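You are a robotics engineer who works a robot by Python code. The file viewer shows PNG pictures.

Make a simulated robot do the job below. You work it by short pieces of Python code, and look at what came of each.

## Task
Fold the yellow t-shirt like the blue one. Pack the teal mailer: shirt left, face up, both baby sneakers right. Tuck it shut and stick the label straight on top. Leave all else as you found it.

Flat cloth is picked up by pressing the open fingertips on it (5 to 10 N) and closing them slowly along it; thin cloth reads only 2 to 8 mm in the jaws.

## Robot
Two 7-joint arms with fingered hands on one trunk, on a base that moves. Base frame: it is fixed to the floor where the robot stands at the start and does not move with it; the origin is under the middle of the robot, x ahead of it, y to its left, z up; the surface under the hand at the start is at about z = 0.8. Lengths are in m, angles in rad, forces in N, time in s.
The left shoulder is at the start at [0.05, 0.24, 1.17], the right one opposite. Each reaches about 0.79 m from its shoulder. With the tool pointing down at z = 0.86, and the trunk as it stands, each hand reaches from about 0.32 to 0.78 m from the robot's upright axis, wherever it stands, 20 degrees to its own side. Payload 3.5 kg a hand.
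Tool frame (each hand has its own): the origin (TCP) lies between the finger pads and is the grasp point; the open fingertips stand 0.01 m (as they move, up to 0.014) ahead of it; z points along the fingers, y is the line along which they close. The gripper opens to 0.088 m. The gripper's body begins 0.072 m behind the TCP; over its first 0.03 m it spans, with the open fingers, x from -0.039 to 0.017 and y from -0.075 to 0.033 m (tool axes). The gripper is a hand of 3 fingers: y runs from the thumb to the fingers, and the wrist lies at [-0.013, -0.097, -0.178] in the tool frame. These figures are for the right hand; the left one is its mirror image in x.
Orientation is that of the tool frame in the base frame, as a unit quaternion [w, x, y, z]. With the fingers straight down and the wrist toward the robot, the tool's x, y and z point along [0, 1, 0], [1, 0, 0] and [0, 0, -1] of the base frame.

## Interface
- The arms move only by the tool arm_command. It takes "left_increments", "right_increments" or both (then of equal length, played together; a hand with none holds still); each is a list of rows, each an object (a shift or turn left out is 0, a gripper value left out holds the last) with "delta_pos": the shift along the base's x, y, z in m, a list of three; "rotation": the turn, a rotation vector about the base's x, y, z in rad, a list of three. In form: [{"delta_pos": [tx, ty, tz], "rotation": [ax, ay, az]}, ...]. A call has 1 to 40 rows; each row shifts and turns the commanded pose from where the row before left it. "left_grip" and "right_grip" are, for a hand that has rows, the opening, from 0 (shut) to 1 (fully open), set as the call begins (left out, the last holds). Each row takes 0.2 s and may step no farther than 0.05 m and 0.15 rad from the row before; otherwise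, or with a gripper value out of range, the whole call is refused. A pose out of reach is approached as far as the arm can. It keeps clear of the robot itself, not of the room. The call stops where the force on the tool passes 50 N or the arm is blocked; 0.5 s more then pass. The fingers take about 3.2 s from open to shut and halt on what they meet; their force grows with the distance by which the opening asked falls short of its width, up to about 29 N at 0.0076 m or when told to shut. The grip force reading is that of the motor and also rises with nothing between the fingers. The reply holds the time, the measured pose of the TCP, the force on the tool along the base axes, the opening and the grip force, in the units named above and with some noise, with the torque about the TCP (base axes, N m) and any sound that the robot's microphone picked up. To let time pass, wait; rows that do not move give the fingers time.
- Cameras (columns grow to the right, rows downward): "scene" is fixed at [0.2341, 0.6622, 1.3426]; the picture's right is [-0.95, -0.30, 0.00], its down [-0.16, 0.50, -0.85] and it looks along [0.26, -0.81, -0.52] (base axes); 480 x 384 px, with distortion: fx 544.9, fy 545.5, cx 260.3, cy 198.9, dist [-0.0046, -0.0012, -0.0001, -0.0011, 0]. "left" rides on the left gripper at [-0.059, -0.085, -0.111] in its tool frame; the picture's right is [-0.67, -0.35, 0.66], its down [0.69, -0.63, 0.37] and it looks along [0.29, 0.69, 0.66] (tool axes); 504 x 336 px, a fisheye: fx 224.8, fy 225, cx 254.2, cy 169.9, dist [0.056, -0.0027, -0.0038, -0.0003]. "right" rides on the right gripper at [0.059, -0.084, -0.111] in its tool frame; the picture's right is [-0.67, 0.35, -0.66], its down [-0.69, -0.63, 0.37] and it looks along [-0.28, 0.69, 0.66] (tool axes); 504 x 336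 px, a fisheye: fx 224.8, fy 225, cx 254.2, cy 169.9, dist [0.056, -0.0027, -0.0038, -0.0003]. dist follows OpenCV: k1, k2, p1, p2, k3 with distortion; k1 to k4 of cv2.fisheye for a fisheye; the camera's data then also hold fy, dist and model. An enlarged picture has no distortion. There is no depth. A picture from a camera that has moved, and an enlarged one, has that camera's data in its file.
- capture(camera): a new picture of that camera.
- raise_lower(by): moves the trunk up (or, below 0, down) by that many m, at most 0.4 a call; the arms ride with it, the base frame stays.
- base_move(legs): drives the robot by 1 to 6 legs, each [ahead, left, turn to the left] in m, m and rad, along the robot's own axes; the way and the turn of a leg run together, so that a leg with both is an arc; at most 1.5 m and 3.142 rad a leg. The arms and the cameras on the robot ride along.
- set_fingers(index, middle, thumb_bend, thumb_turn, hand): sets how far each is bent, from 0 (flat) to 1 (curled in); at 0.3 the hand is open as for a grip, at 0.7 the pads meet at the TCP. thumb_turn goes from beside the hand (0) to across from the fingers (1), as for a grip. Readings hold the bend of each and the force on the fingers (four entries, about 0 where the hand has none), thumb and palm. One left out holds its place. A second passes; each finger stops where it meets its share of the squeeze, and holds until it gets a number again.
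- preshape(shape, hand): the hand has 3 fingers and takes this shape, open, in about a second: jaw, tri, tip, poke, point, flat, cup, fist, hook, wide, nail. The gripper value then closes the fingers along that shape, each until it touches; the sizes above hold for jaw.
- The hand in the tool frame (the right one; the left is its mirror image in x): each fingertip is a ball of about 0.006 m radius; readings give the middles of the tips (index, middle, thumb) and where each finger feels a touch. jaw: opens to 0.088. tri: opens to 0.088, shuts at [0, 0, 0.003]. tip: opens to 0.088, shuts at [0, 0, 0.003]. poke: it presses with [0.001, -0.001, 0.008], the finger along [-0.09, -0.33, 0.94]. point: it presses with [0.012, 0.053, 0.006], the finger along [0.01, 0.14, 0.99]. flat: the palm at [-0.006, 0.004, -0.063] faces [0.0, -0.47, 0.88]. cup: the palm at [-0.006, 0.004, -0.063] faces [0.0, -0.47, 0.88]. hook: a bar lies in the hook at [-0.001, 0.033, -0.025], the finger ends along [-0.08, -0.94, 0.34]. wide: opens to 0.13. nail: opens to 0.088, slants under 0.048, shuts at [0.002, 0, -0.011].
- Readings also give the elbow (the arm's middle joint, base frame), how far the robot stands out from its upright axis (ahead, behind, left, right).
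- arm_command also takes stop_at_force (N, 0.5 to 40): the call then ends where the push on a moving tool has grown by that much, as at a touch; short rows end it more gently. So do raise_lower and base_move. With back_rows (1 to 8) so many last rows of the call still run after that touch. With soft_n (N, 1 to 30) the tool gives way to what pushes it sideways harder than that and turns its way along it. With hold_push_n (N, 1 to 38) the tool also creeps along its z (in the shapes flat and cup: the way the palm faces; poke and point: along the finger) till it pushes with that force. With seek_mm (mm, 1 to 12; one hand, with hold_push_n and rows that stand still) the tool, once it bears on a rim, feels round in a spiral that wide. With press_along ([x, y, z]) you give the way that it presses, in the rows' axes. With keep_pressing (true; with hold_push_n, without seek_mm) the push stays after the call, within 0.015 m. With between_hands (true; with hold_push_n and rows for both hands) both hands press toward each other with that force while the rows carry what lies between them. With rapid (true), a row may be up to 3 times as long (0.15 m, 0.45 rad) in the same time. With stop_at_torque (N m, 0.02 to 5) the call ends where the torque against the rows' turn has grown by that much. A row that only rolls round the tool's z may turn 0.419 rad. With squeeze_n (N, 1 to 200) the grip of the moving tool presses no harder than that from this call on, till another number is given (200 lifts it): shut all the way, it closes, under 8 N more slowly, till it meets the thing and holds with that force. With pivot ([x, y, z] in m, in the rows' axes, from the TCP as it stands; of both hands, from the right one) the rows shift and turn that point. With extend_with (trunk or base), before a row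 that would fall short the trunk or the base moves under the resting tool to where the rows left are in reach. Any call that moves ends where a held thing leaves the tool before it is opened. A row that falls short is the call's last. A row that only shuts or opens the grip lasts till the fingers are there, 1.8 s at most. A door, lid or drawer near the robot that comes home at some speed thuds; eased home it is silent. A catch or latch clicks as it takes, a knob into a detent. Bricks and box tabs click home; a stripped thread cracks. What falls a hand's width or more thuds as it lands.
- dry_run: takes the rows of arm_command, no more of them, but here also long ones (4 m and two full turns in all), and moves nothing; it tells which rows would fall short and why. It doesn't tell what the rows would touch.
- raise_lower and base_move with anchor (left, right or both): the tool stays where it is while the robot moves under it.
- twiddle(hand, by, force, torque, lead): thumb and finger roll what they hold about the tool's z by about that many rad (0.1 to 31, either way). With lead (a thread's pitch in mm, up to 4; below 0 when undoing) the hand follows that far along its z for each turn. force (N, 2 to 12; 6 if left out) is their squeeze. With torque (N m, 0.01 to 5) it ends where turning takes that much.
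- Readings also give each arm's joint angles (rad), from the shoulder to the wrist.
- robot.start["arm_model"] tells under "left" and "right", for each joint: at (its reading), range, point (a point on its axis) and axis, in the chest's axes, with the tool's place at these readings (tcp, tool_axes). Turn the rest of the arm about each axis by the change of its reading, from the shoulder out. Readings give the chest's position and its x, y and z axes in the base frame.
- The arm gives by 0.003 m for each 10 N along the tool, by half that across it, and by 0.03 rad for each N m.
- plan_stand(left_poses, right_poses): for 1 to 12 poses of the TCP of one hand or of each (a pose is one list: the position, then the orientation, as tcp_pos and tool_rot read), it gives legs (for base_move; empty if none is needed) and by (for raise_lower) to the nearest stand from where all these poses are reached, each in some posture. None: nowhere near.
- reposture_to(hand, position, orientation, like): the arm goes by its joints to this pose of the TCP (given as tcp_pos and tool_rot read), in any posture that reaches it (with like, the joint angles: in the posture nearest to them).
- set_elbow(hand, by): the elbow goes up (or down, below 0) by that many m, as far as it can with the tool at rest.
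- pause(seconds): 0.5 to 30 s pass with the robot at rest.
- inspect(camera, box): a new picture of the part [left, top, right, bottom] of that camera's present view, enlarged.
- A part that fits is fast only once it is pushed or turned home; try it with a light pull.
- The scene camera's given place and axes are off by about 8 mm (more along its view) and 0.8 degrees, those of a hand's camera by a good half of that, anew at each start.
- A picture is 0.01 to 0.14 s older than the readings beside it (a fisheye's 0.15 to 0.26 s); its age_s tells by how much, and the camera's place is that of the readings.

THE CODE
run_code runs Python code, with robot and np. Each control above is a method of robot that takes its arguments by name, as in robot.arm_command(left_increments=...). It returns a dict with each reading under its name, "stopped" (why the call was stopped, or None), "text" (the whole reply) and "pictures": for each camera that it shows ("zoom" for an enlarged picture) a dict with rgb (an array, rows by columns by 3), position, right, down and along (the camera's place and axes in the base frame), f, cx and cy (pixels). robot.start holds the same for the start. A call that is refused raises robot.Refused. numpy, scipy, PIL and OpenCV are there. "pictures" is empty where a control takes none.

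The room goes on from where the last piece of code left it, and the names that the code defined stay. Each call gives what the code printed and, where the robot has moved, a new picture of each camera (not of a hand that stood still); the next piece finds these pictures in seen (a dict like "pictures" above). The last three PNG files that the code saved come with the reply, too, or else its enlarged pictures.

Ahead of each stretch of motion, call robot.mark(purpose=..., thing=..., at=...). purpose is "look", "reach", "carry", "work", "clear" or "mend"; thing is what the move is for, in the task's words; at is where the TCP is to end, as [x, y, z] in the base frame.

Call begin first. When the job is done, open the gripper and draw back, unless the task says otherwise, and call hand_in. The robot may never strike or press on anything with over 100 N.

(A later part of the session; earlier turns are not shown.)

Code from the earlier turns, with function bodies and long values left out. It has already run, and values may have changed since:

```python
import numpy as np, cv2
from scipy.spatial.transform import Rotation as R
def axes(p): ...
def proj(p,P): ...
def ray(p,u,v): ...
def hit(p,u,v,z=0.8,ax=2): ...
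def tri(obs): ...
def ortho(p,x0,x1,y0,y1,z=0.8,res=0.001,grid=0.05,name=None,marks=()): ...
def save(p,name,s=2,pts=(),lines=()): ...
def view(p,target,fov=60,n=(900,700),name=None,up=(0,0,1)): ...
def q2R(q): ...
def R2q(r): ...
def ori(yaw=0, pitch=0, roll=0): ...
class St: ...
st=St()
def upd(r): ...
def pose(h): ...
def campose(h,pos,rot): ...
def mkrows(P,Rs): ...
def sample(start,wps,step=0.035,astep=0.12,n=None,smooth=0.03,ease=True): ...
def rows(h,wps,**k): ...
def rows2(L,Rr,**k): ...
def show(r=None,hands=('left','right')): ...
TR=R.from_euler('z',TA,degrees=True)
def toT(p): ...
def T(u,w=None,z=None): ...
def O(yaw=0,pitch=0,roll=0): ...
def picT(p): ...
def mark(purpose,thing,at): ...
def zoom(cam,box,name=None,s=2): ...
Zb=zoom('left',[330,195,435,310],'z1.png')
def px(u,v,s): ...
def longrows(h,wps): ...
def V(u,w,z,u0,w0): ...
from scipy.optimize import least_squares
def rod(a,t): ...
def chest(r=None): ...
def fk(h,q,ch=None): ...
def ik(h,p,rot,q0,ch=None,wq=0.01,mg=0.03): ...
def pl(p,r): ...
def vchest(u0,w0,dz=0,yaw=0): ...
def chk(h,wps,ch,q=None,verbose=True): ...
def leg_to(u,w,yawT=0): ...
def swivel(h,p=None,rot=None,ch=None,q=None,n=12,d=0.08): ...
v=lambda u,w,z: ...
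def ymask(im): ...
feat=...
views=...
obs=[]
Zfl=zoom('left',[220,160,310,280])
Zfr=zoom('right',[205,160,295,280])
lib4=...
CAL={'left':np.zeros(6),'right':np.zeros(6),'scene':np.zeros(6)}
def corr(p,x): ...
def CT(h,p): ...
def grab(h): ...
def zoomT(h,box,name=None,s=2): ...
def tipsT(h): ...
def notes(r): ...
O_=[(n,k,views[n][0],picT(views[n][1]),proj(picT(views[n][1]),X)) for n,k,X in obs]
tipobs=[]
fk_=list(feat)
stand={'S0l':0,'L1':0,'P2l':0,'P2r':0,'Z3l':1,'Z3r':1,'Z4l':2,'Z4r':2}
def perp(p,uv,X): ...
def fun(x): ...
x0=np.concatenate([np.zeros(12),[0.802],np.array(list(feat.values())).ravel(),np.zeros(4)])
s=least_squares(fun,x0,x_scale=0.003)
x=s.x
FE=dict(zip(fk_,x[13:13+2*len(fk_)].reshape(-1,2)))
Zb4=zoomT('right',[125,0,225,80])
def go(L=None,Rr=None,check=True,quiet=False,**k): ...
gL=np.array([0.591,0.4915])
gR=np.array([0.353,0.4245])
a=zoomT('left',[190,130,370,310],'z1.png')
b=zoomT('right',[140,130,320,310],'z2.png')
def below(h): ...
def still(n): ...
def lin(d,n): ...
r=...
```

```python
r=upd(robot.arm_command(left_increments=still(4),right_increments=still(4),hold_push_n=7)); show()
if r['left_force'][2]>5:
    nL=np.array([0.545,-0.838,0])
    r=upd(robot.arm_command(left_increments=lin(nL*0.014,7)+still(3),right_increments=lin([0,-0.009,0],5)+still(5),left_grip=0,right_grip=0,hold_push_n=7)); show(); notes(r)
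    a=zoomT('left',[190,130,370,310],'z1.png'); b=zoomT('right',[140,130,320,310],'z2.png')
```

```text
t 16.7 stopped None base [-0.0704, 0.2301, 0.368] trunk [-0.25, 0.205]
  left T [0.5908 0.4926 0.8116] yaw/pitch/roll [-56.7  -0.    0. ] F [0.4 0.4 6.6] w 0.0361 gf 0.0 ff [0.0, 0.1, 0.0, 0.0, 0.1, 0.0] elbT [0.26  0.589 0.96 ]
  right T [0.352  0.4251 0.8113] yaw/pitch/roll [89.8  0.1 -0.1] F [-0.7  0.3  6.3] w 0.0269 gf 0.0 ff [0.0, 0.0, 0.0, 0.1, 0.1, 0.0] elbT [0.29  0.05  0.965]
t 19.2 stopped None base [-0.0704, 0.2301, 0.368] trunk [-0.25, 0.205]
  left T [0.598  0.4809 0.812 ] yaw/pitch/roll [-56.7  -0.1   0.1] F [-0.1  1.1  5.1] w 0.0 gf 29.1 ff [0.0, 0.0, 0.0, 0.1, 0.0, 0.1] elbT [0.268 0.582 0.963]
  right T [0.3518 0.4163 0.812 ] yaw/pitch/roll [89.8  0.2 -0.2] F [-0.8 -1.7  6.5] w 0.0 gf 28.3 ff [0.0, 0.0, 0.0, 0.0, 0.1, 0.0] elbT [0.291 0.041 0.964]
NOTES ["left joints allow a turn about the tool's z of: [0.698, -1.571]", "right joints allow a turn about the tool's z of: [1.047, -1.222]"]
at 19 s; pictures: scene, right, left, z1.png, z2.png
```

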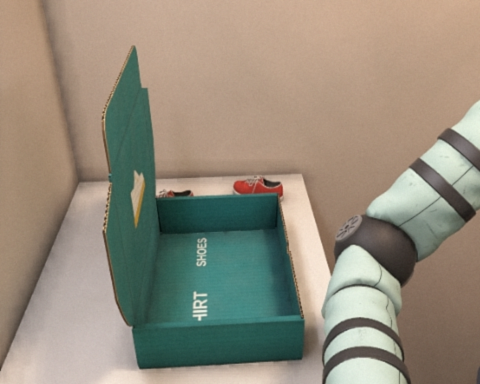

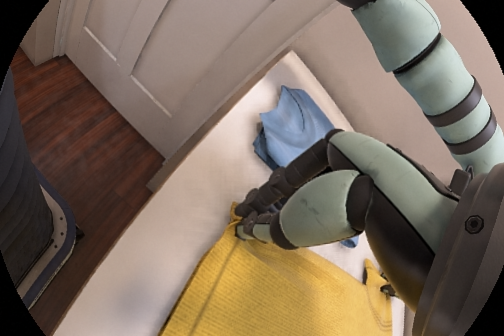

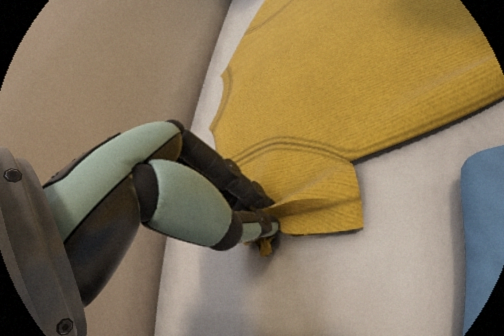

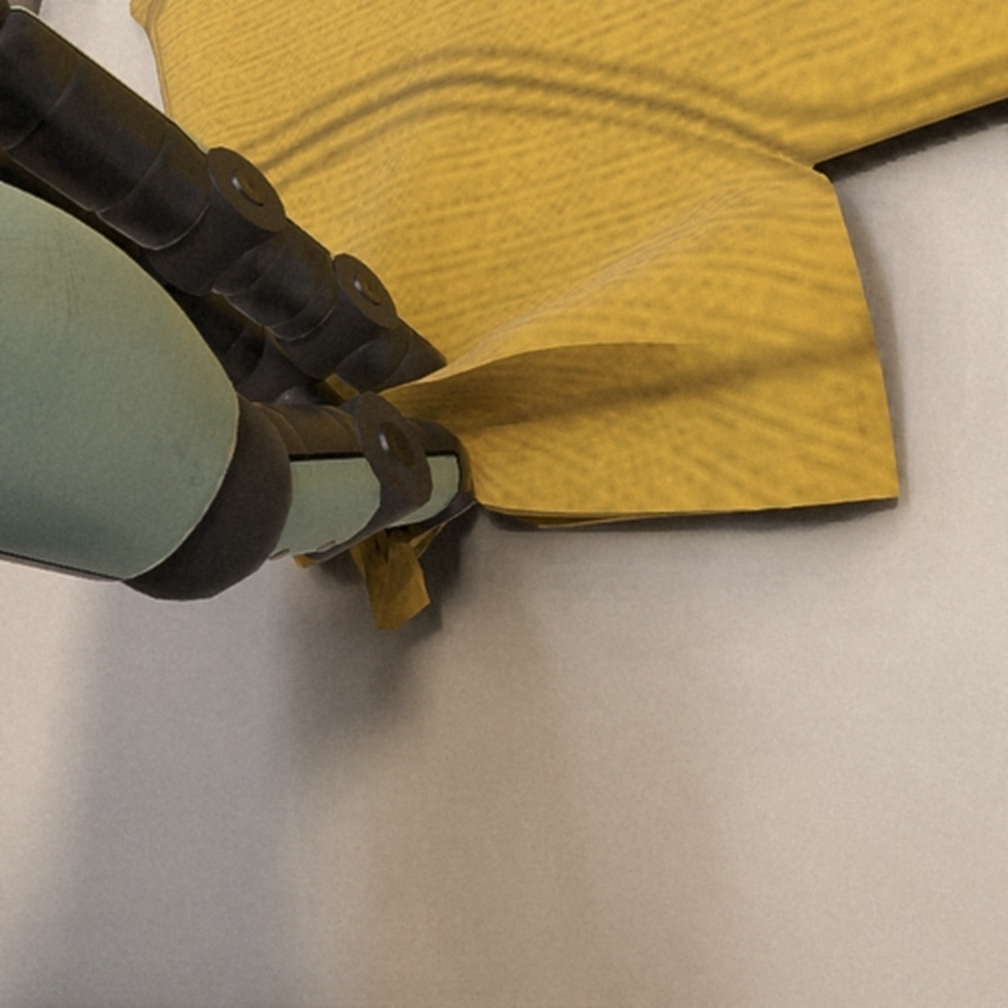

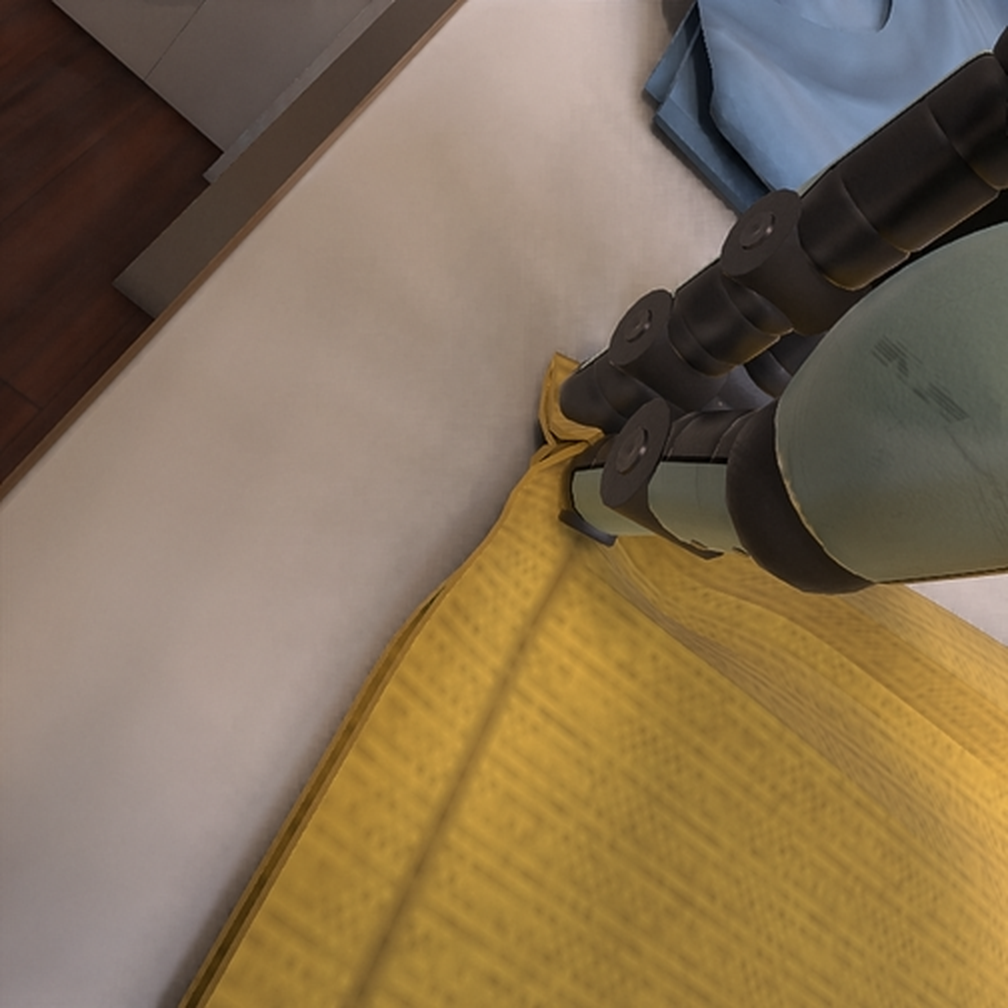

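```python
def arc(p0,p1,hgt,o0,o1,n=12,t1=1.0):
    out=[]
    for t in np.linspace(0,t1,n+1)[1:]:
        s=(1-np.cos(np.pi*t))/2; p=np.array(p0)*(1-s)+np.array(p1)*s; p[2]+=hgt*np.sin(np.pi*t)
        out.append((T(p),O(*(np.array(o0,float)*(1-t)+np.array(o1,float)*t))))
    return out
def gowp(L=None,Rr=None,check=True,**k):
    inc={}
    for h,W in (('left',L),('right',Rr)):
        if W is not None:
            p,rr=pose(h); inc[h+'_increments']=mkrows([p]+[np.array(w[0]) for w in W],[rr]+[w[1] for w in W])
    if check:
        d=robot.dry_run(**inc)['text']
        if not d.startswith('every'): print('NOT RUN:',d); raise RuntimeError('dry run')
    r=upd(robot.arm_command(**inc,**k)); show(); notes(r); return r
pL=toT(pose('left')[0]); pR=toT(pose('right')[0])
AL=arc(pL+[0,0,0.002],(0.598,0.305,0.828),0.072,(-57,0,0),(-100,-15,0),n=16)
AR=arc(pR+[0,0,0.002],(0.351,0.364,0.822),0.022,(90,0,0),(90,30,0),n=16)
mark('work','yellow t-shirt: fold the left side in',AL[-1][0])
gowp(AL,AR)
a=zoomT('left',[190,60,450,320],'z1.png'); b=zoomT('right',[130,90,370,330],'z2.png')
```

```text
t 23.9 stopped None base [-0.0704, 0.2301, 0.368] trunk [-0.25, 0.205]
  left T [0.5981 0.3055 0.825 ] yaw/pitch/roll [-100.4  -14.8   -0.2] F [ 1.6  1.5 -0.6] w 0.0 gf 28.9 ff [0.0, 0.1, 0.0, 0.0, 0.0, 0.0] elbT [0.35  0.454 1.041]
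  right T [0.3512 0.3642 0.8198] yaw/pitch/roll [90.2 29.7 -0.2] F [ 1.3 -0.8  1.1] w 0.0 gf 29.2 ff [0.0, 0.0, 0.0, 0.0, 0.0, 0.0] elbT [ 0.224 -0.06   0.917]
NOTES ["left joints allow a turn about the tool's z of: [0.175, -1.92]", "right joints allow a turn about the tool's z of: [1.047, -2.269]"]
at 24 s; pictures: scene, right, left, z1.png, z2.png
```

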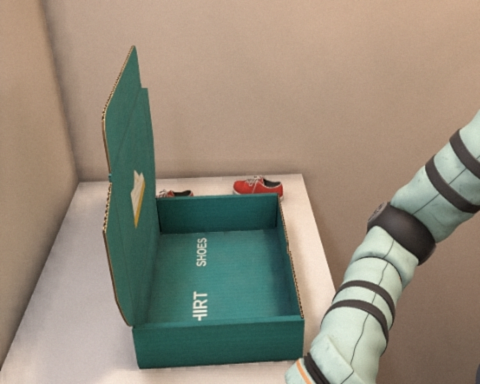

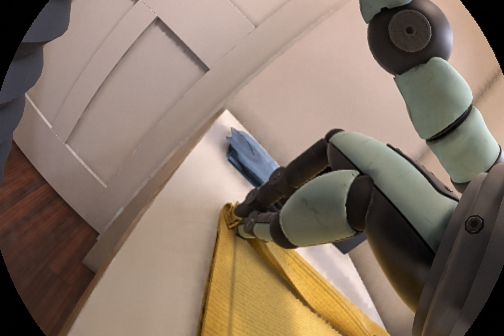

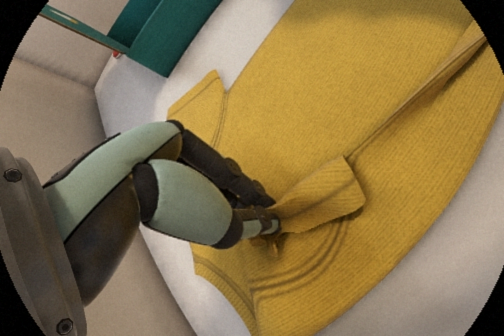

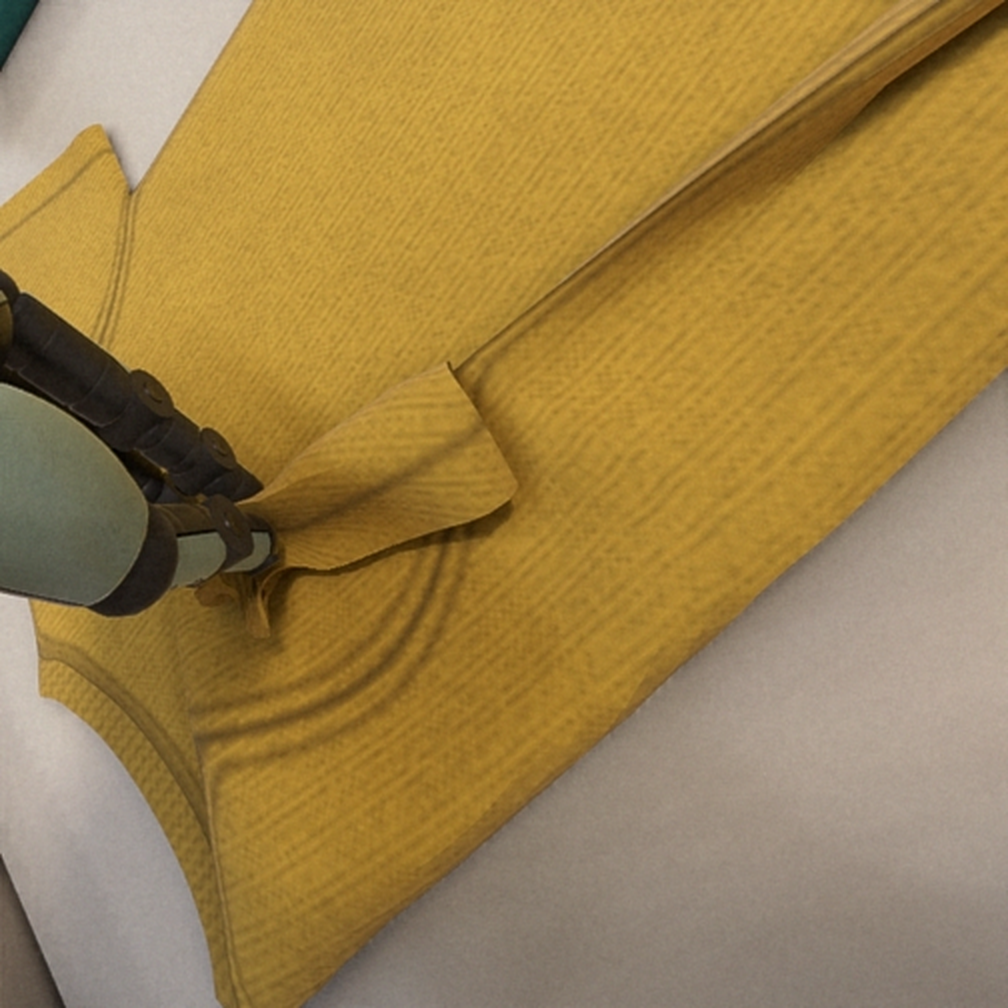

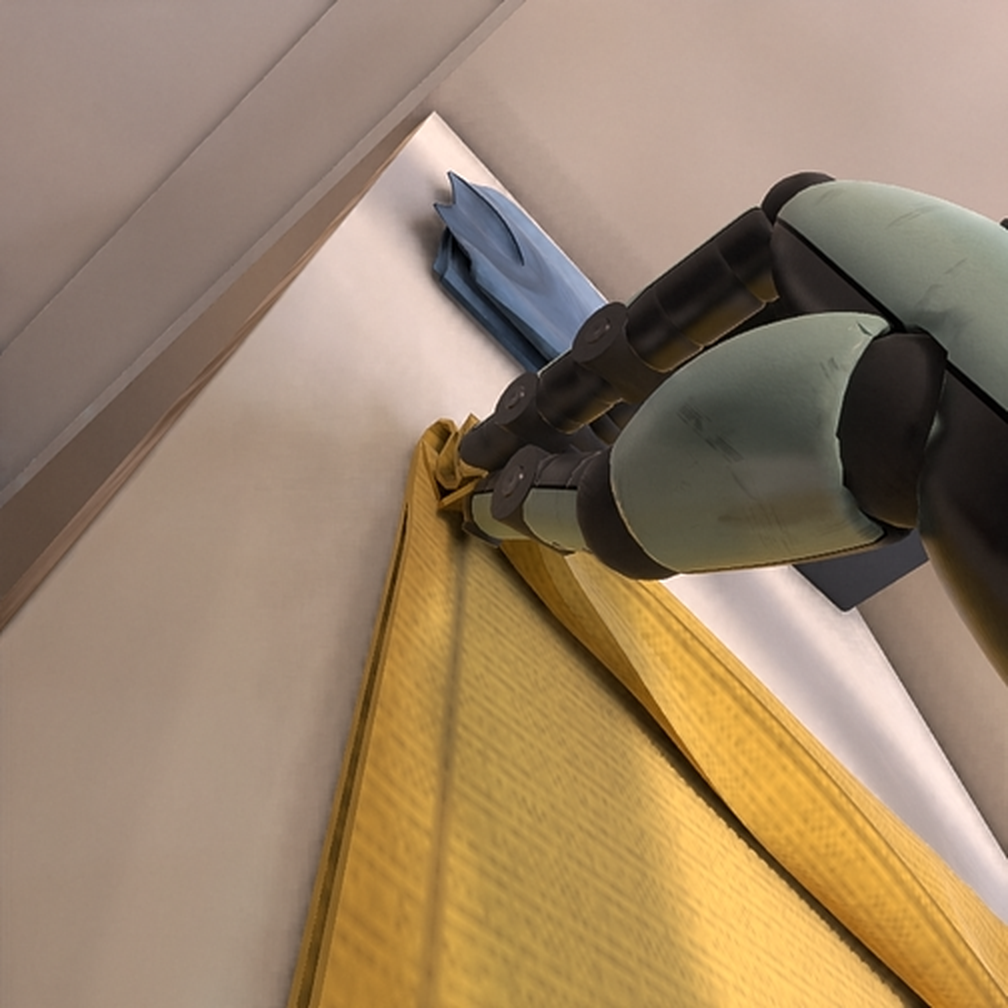

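```python
gl=zoomT('left',[150,0,504,336]); gr=grab('right')
ortho(gl,0.27,0.77,0.03,0.53,z=0.806,res=0.0005,name='o1.png'); ortho(gr,0.27,0.57,0.2,0.5,z=0.806,res=0.0004,grid=0.02,name='o2.png');
```

```text
at 24 s; pictures: o1.png, o2.png
```

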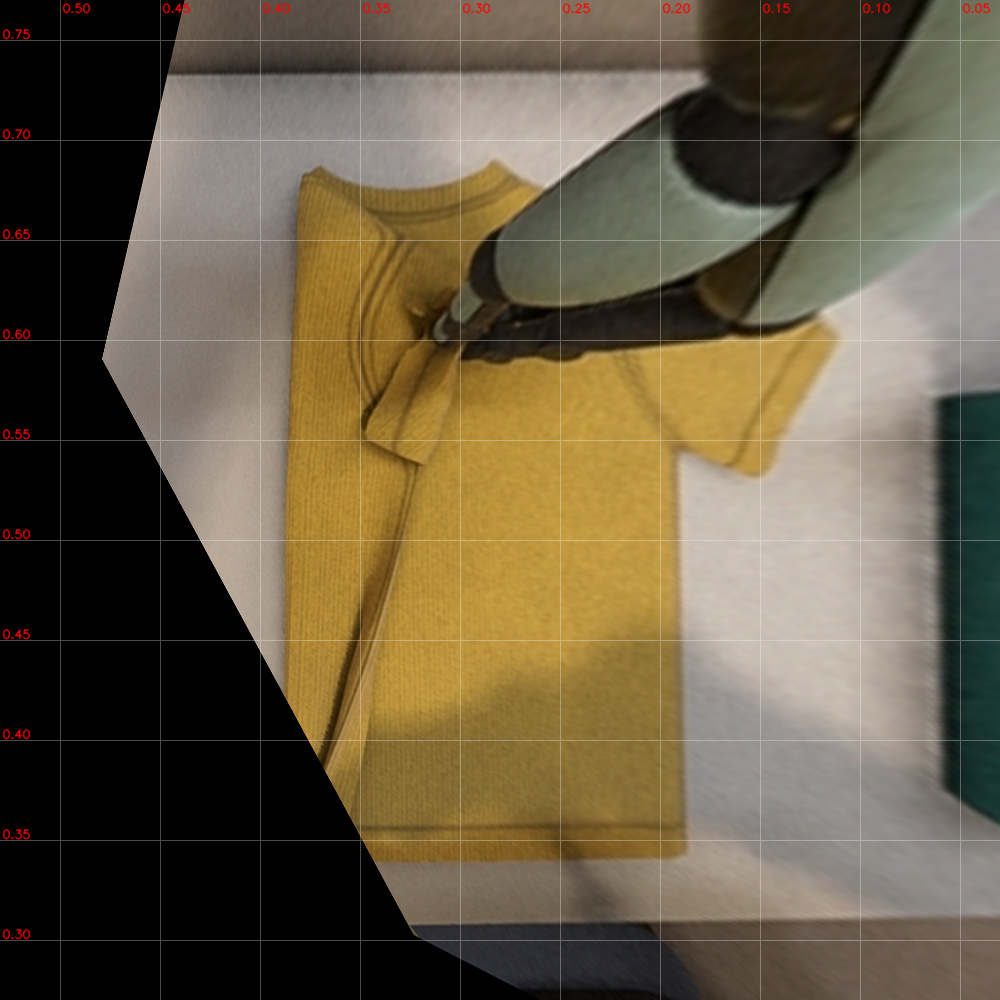

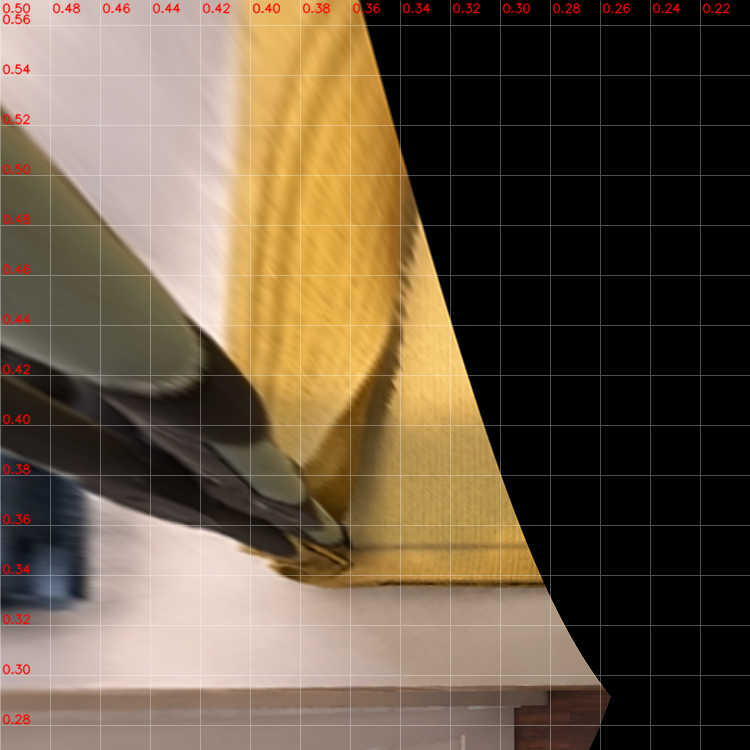

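```python
mark('mend','yellow t-shirt: set the left fold line',T(0.598,0.333,0.822))
W=[((.598,.318,.845),(-96,-12)),((.598,.342,.863),(-90,-9)),((.598,.372,.872),(-84,-6)),((.598,.40,.873),(-80,-4)),((.598,.415,.870),(-78,-3)),((.598,.405,.868),(-80,-4)),((.598,.385,.864),(-85,-7)),((.598,.365,.855),(-90,-10)),((.598,.349,.843),(-95,-13)),((.598,.338,.831),(-99,-15)),((.598,.333,.823),(-102,-16))]
gowp([(T(p),O(*o)) for p,o in W],None)
gl=zoomT('left',[150,0,504,336]); gr=grab('right')
ortho(gl,0.27,0.77,0.03,0.53,z=0.803,res=0.0005,name='o1.png'); b=zoomT('right',[130,90,370,330],'z2.png')
```

```text
t 26.6 stopped None base [-0.0704, 0.2301, 0.368] trunk [-0.25, 0.205]
  left T [0.5982 0.3331 0.8237] yaw/pitch/roll [-1.019e+02 -1.580e+01  1.000e-01] F [0.7 0.1 0. ] w 0.0 gf 28.4 ff [0.1, 0.1, 0.0, 0.0, 0.0, 0.0] elbT [0.346 0.47  1.033]
  right T [0.351  0.364  0.8194] yaw/pitch/roll [90.2 29.7 -0.2] F [ 0.5 -1.   0.4] w 0.0 gf 28.9 ff [0.1, 0.1, 0.0, 0.1, 0.0, 0.0] elbT [ 0.223 -0.06   0.917]
NOTES ["left joints allow a turn about the tool's z of: [0.175, -1.92]"]
at 27 s; pictures: scene, left, o1.png, z2.png
```

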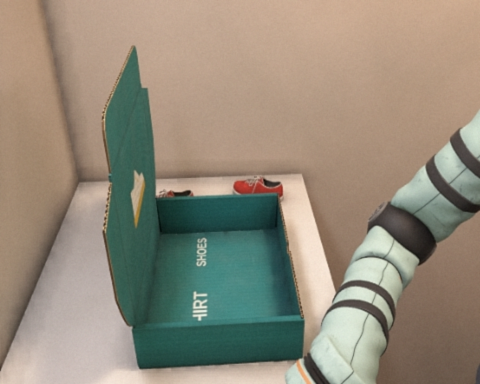

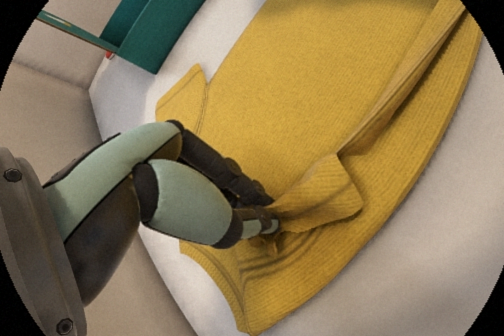

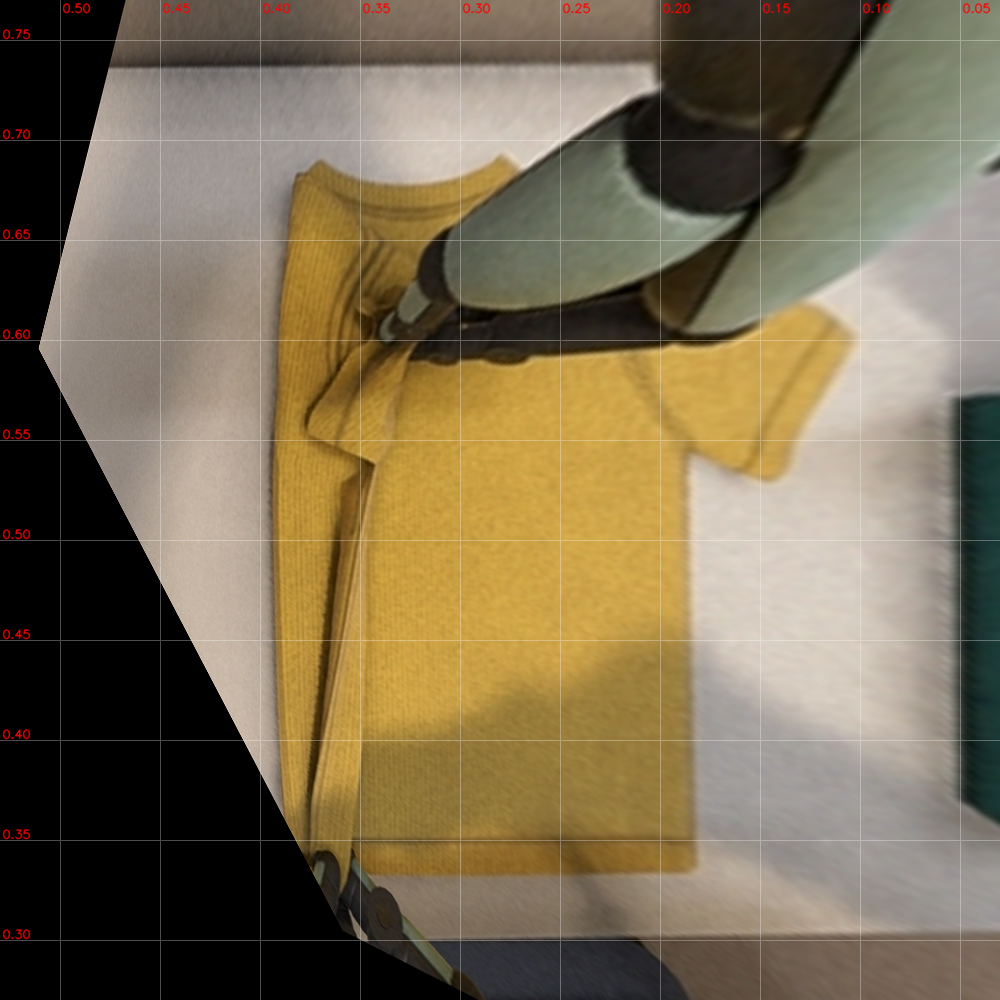

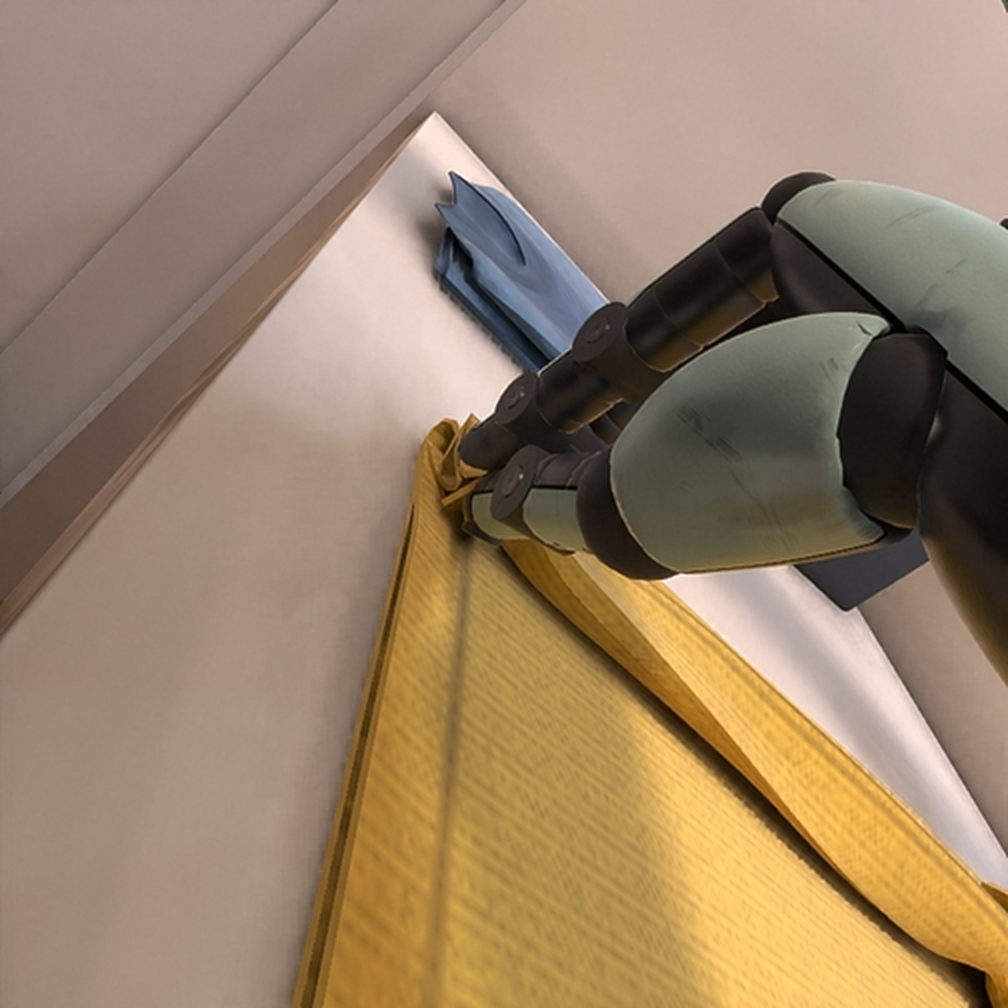

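```python
WL=[((.598,.333,.823),(-102,-15)),((.598,.332,.823),(-102,-12)),((.598,.329,.822),(-102,-8)),((.597,.321,.821),(-102,-3)),((.596,.310,.820),(-102,2)),((.595,.297,.819),(-101,5)),((.594,.283,.819),(-100,6)),((.593,.269,.820),(-99,6)),((.591,.257,.826),(-97,6)),((.585,.250,.845),(-94,5)),((.57,.252,.872),(-89,4)),((.55,.262,.90),(-83,3)),((.535,.272,.92),(-78,2))]
WR=[((.351,.364,.820),(90,28)),((.351,.364,.821),(90,23)),((.351,.361,.821),(90,17)),((.351,.356,.821),(90,11)),((.351,.349,.820),(90,5)),((.351,.340,.819),(90,0)),((.351,.329,.819),(90,-3)),((.351,.317,.820),(90,-4)),((.351,.305,.826),(89,-4)),((.353,.285,.845),(86,-3)),((.36,.255,.872),(81,-2)),((.372,.22,.90),(75,-1)),((.38,.195,.92),(70,0))]
mark('clear','yellow t-shirt: let the left side go',T(WL[-1][0]))
gowp([(T(p),O(*o)) for p,o in WL],[(T(p),O(*o)) for p,o in WR],left_grip=0.22,right_grip=0.22)
gl=zoomT('left',[150,0,504,336]); gr=zoomT('right',[60,20,360,320])
ortho(gl,0.27,0.77,0.03,0.53,z=0.803,res=0.0005,name='o1.png'); ortho(gr,0.27,0.77,0.03,0.53,z=0.803,res=0.0005,name='o2.png');
```

```text
t 31.3 stopped None base [-0.0704, 0.2301, 0.368] trunk [-0.25, 0.205]
  left T [0.5344 0.2725 0.9206] yaw/pitch/roll [-78.2   1.9   0. ] F [-0.1  0.8 -0.1] w 0.02 gf 0.1 ff [0.0, 0.0, 0.0, 0.1, 0.0, 0.1] elbT [0.308 0.528 0.984]
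  right T [0.3797 0.195  0.9201] yaw/pitch/roll [70.3  0.2  0.5] F [-0.5 -0.8  0.1] w 0.0215 gf 0.1 ff [0.1, 0.0, 0.1, 0.1, 0.0, 0.1] elbT [ 0.278 -0.168  1.025]
NOTES ["left joints allow a turn about the tool's z of: [1.745, -1.92]", "right joints allow a turn about the tool's z of: [1.222, -4.712]"]
at 31 s; pictures: scene, right, left, o1.png, o2.png
```

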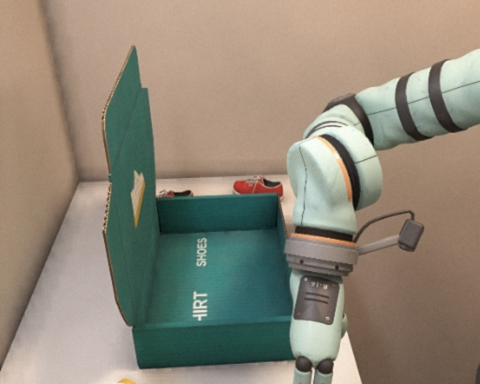

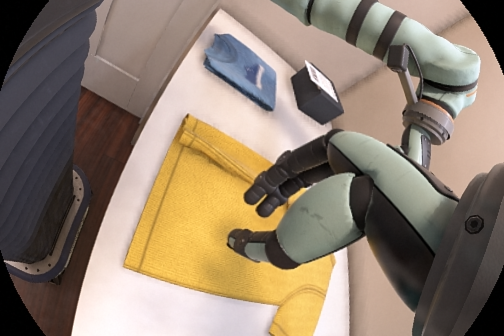

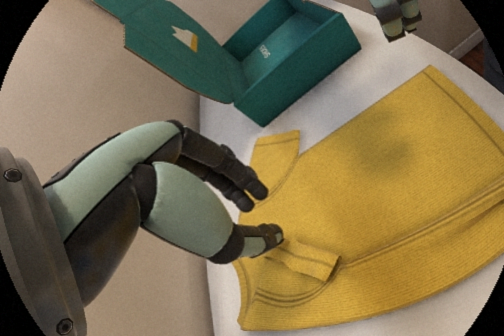

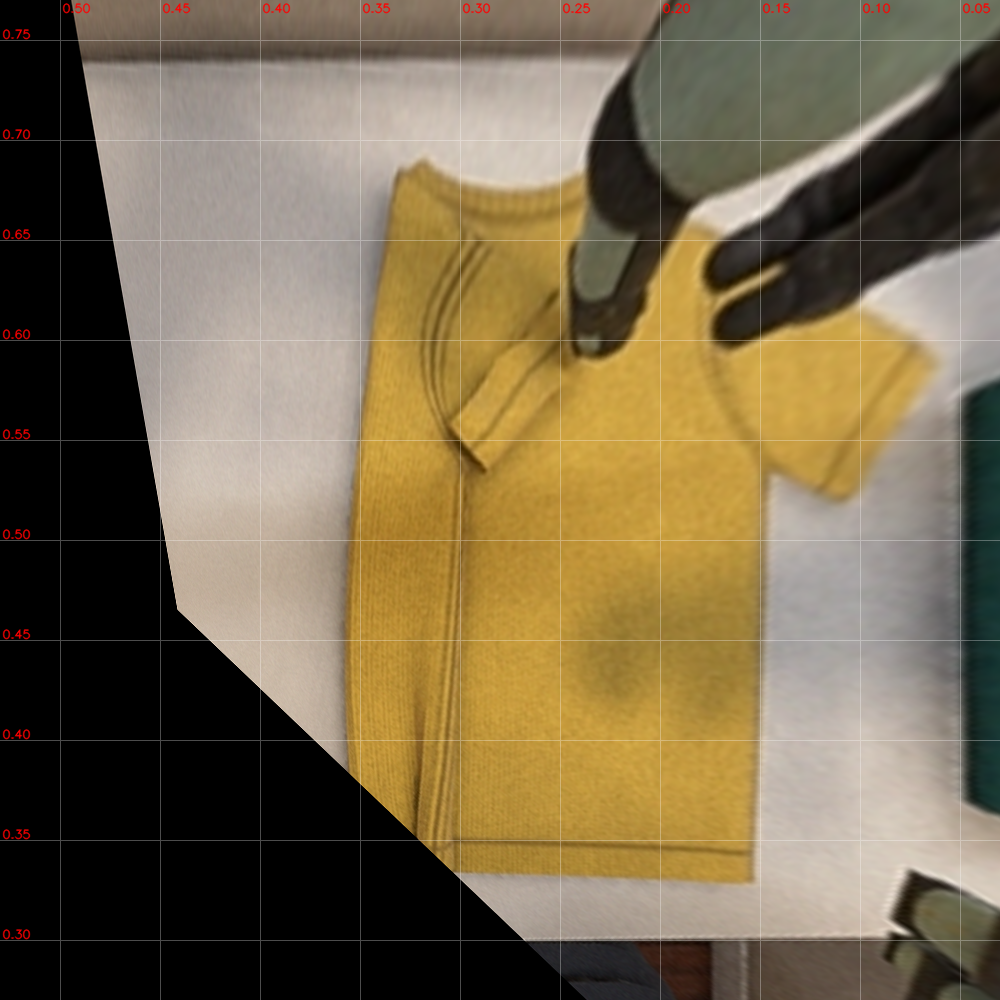

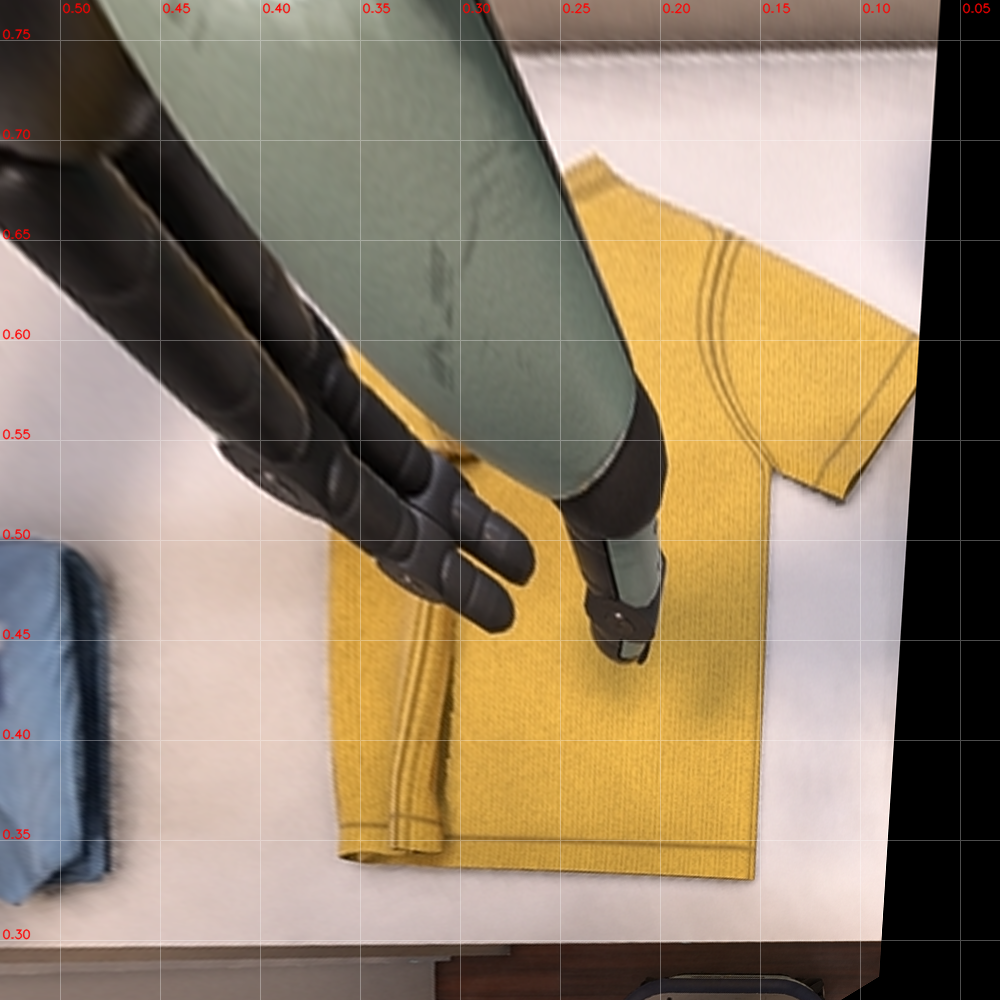

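```python
def Ot(yaw=0,pitch=0,lean=0):
    # lean: turn about the tool's own closing axis; >0 moves the hand's body toward +x of the tool
    return O(yaw,pitch)*R.from_euler('y',-lean,degrees=True)
print(TR.inv().apply(Ot(50,0,11).apply([0,0,-0.09])))
gL=np.array([0.345,0.1735]); gR=np.array([0.558,0.113])
mark('reach','yellow t-shirt, right cuff and hem corner',T(*gR,0.812))
go([(T(0.42,0.30,0.91),O(-85)),(T(0.35,0.21,0.875),O(-90)),(T(*gL,0.824),O(-90))],
   [(T(0.47,0.135,0.91),Ot(58,0,6)),(T(0.54,0.125,0.86),Ot(50,0,11)),(T(*gR,0.824),Ot(50,0,11))],left_grip=0.23,right_grip=0.28)
a=zoomT('left',[190,130,370,310]); b=zoomT('right',[140,130,320,310])
save(a,'z1.png',2,pts=below('left')); save(b,'z2.png',2,pts=below('right')); print(tipsT('left'),tipsT('right'))
zoom('scene',[70,200,300,384],'z3.png');
```

```text
[-0.01315514  0.01103847  0.08834645]
t 34.5 stopped None base [-0.0704, 0.2301, 0.368] trunk [-0.25, 0.205]
  left T [0.3456 0.1726 0.8232] yaw/pitch/roll [-89.6  -0.2  -0.2] F [1.1 1.  0.6] w 0.0202 gf 0.2 ff [0.0, 0.0, 0.0, 0.0, 0.1, 0.0] elbT [0.219 0.504 0.908]
  right T [0.5579 0.1129 0.8238] yaw/pitch/roll [ 49.6   0.  -11.1] F [-0.8  0.4 -0.7] w 0.0248 gf 0.1 ff [0.0, 0.0, 0.0, 0.0, 0.1, 0.0] elbT [ 0.272 -0.148  0.999]
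NOTES ["left joints allow a turn about the tool's z of: [1.571, -1.222]", "right joints allow a turn about the tool's z of: [1.571, -4.189]"]
[[0.34051717 0.15678003 0.81927575]
 [0.35471834 0.15728299 0.82052632]
 [0.34538159 0.18911242 0.82114505]] [[0.56650902 0.12891601 0.82010017]
 [0.57751498 0.12019332 0.82284306]
 [0.5454888  0.09821552 0.82196574]]
at 35 s; pictures: scene, right, left, z1.png, z2.png, z3.png
```

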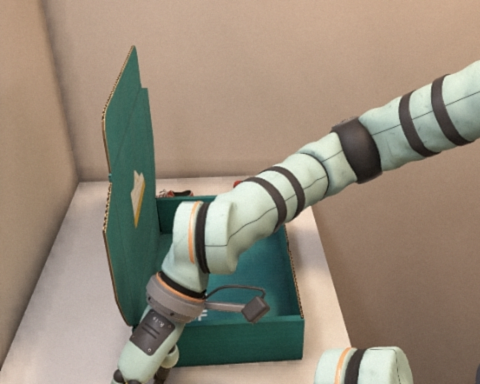

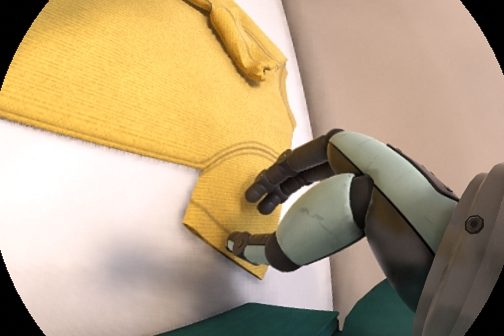

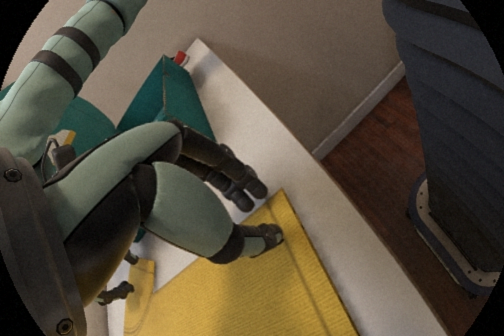

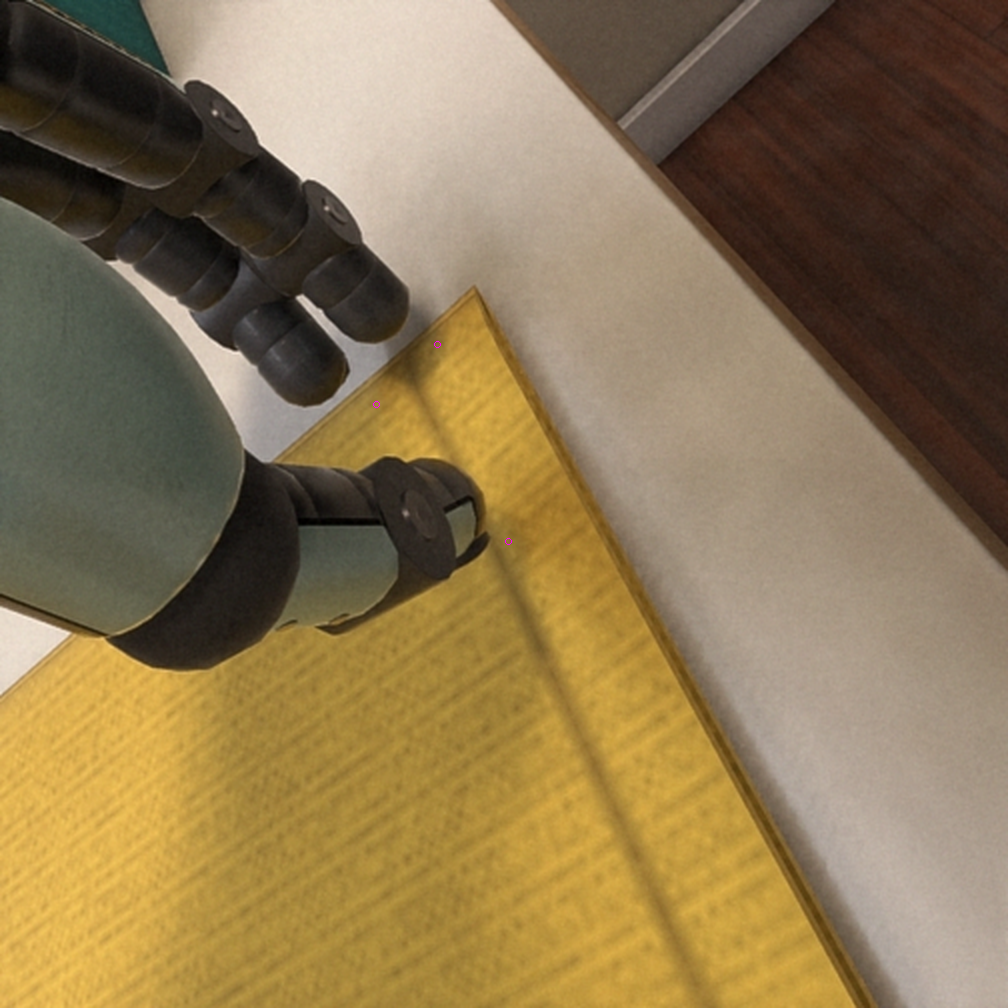

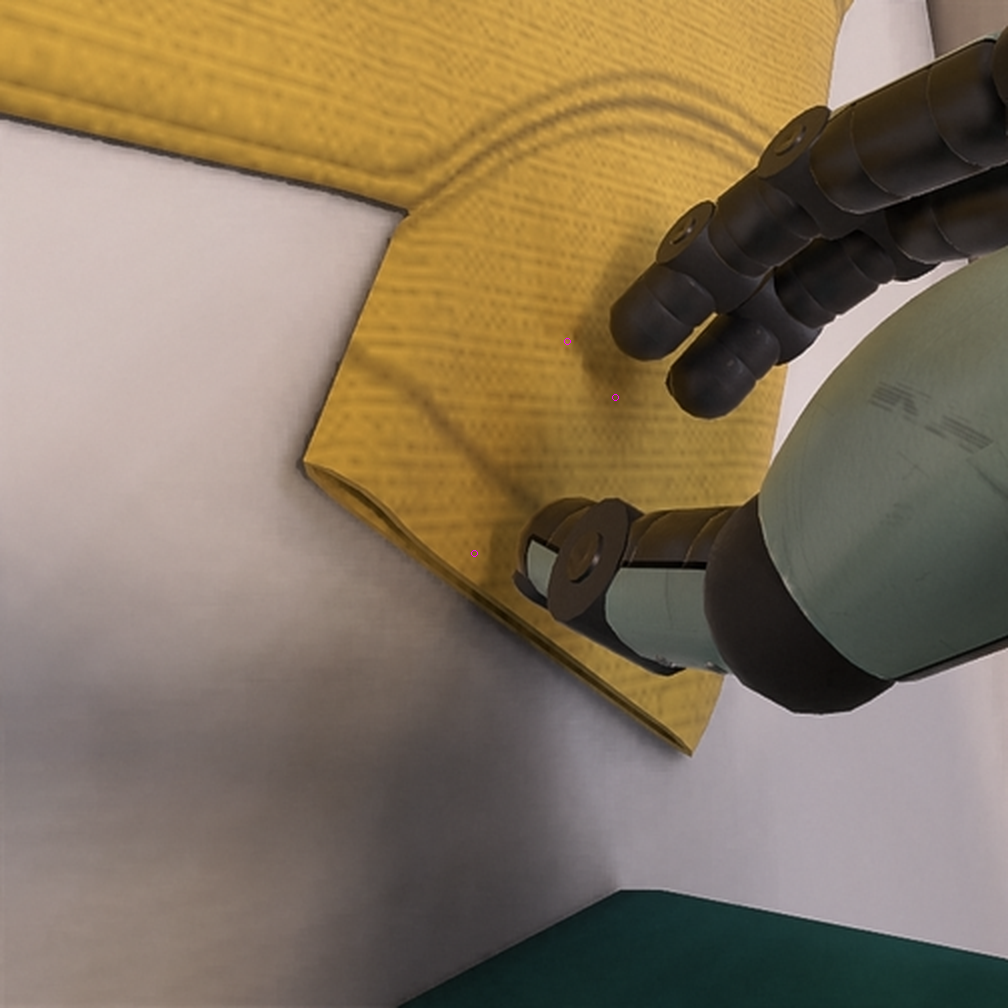

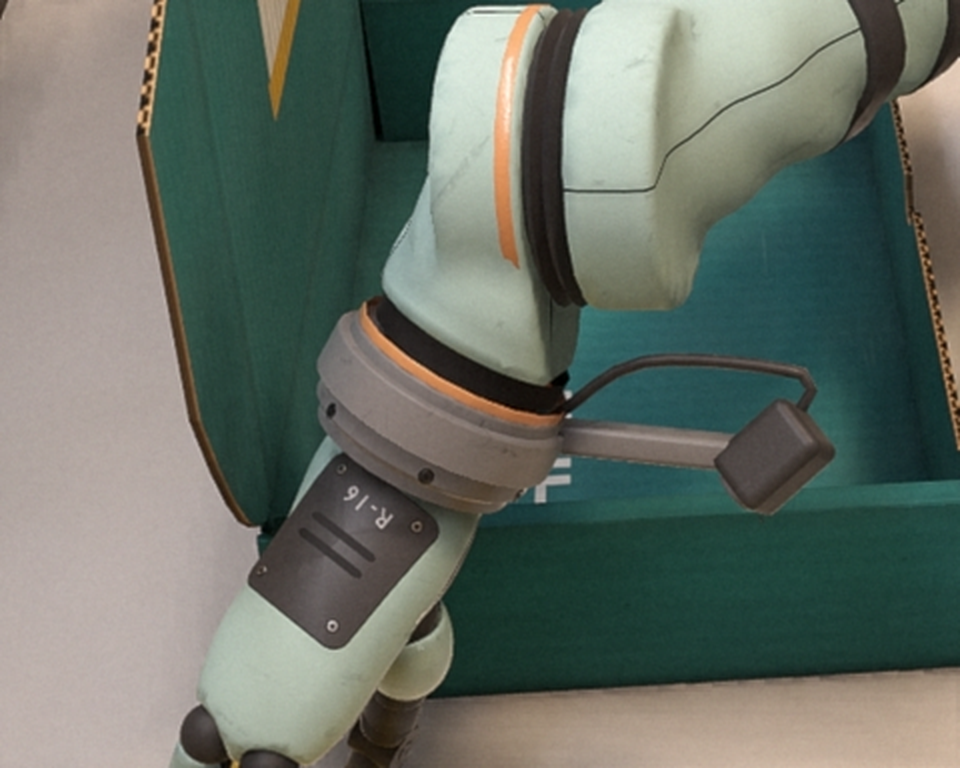

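```python
mark('work','yellow t-shirt: pinch the right cuff and hem corner',T(*gR,0.811))
a=rows('left',[(T(gL[0],gL[1],0.8135),O(-90))],n=3)+still(5)
b=rows('right',[(T(gR[0],gR[1]-0.001,0.8135),Ot(50,1,7))],n=3)+still(5)
r=upd(robot.arm_command(left_increments=a,right_increments=b,hold_push_n=7)); show()
if min(r['left_force'][2],r['right_force'][2])<5:
    r=upd(robot.arm_command(left_increments=still(3),right_increments=still(3),hold_push_n=7)); show()
print(tipsT('left'),tipsT('right'))
if min(r['left_force'][2],r['right_force'][2])>4.5:
    r=upd(robot.arm_command(left_increments=lin([0,0.008,0],4)+still(4),right_increments=lin(np.array([0.643,0.766,0])*0.010,4)+still(4),left_grip=0,right_grip=0,hold_push_n=7)); show(); notes(r)
    a=zoomT('left',[190,130,370,310],'z1.png'); b=zoomT('right',[140,130,320,310],'z2.png')
```

```text
t 36.6 stopped None base [-0.0704, 0.2301, 0.368] trunk [-0.25, 0.205]
  left T [0.3446 0.1733 0.8108] yaw/pitch/roll [-90.1  -0.1   0.4] F [ 0.6  0.8 10.2] w 0.0211 gf 0.1 ff [0.1, 0.1, 0.0, 0.0, 0.1, 0.0] elbT [0.214 0.506 0.905]
  right T [0.5587 0.1114 0.8118] yaw/pitch/roll [49.9  1.1 -7.3] F [-1.1 -0.2  5.9] w 0.0248 gf 0.0 ff [0.1, 0.1, 0.1, 0.0, 0.0, 0.0] elbT [ 0.271 -0.149  0.997]
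[[0.33887798 0.15693382 0.80814989]
 [0.35397779 0.1574983  0.80844503]
 [0.34515786 0.19091929 0.80811869]] [[0.56705528 0.12769141 0.80869631]
 [0.57822584 0.11893584 0.81051249]
 [0.54635879 0.09672898 0.80960898]]
t 38.8 stopped None base [-0.0704, 0.2301, 0.368] trunk [-0.25, 0.205]
  left T [0.3446 0.1818 0.8118] yaw/pitch/roll [-90.1  -0.1   0.2] F [0.6 0.1 6.3] w 0.0 gf 29.4 ff [0.0, 0.0, 0.0, 0.0, 0.0, 0.1] elbT [0.213 0.513 0.905]
  right T [0.5651 0.1192 0.8113] yaw/pitch/roll [49.9  1.1 -7.3] F [-0.7 -0.4  5.1] w 0.0 gf 29.5 ff [0.1, 0.0, 0.0, 0.0, 0.0, 0.0] elbT [ 0.276 -0.14   0.997]
NOTES ["left joints allow a turn about the tool's z of: [4.189, -1.222]", "right joints allow a turn about the tool's z of: [2.094, -1.745]"]
at 39 s; pictures: scene, right, left, z1.png, z2.png
```

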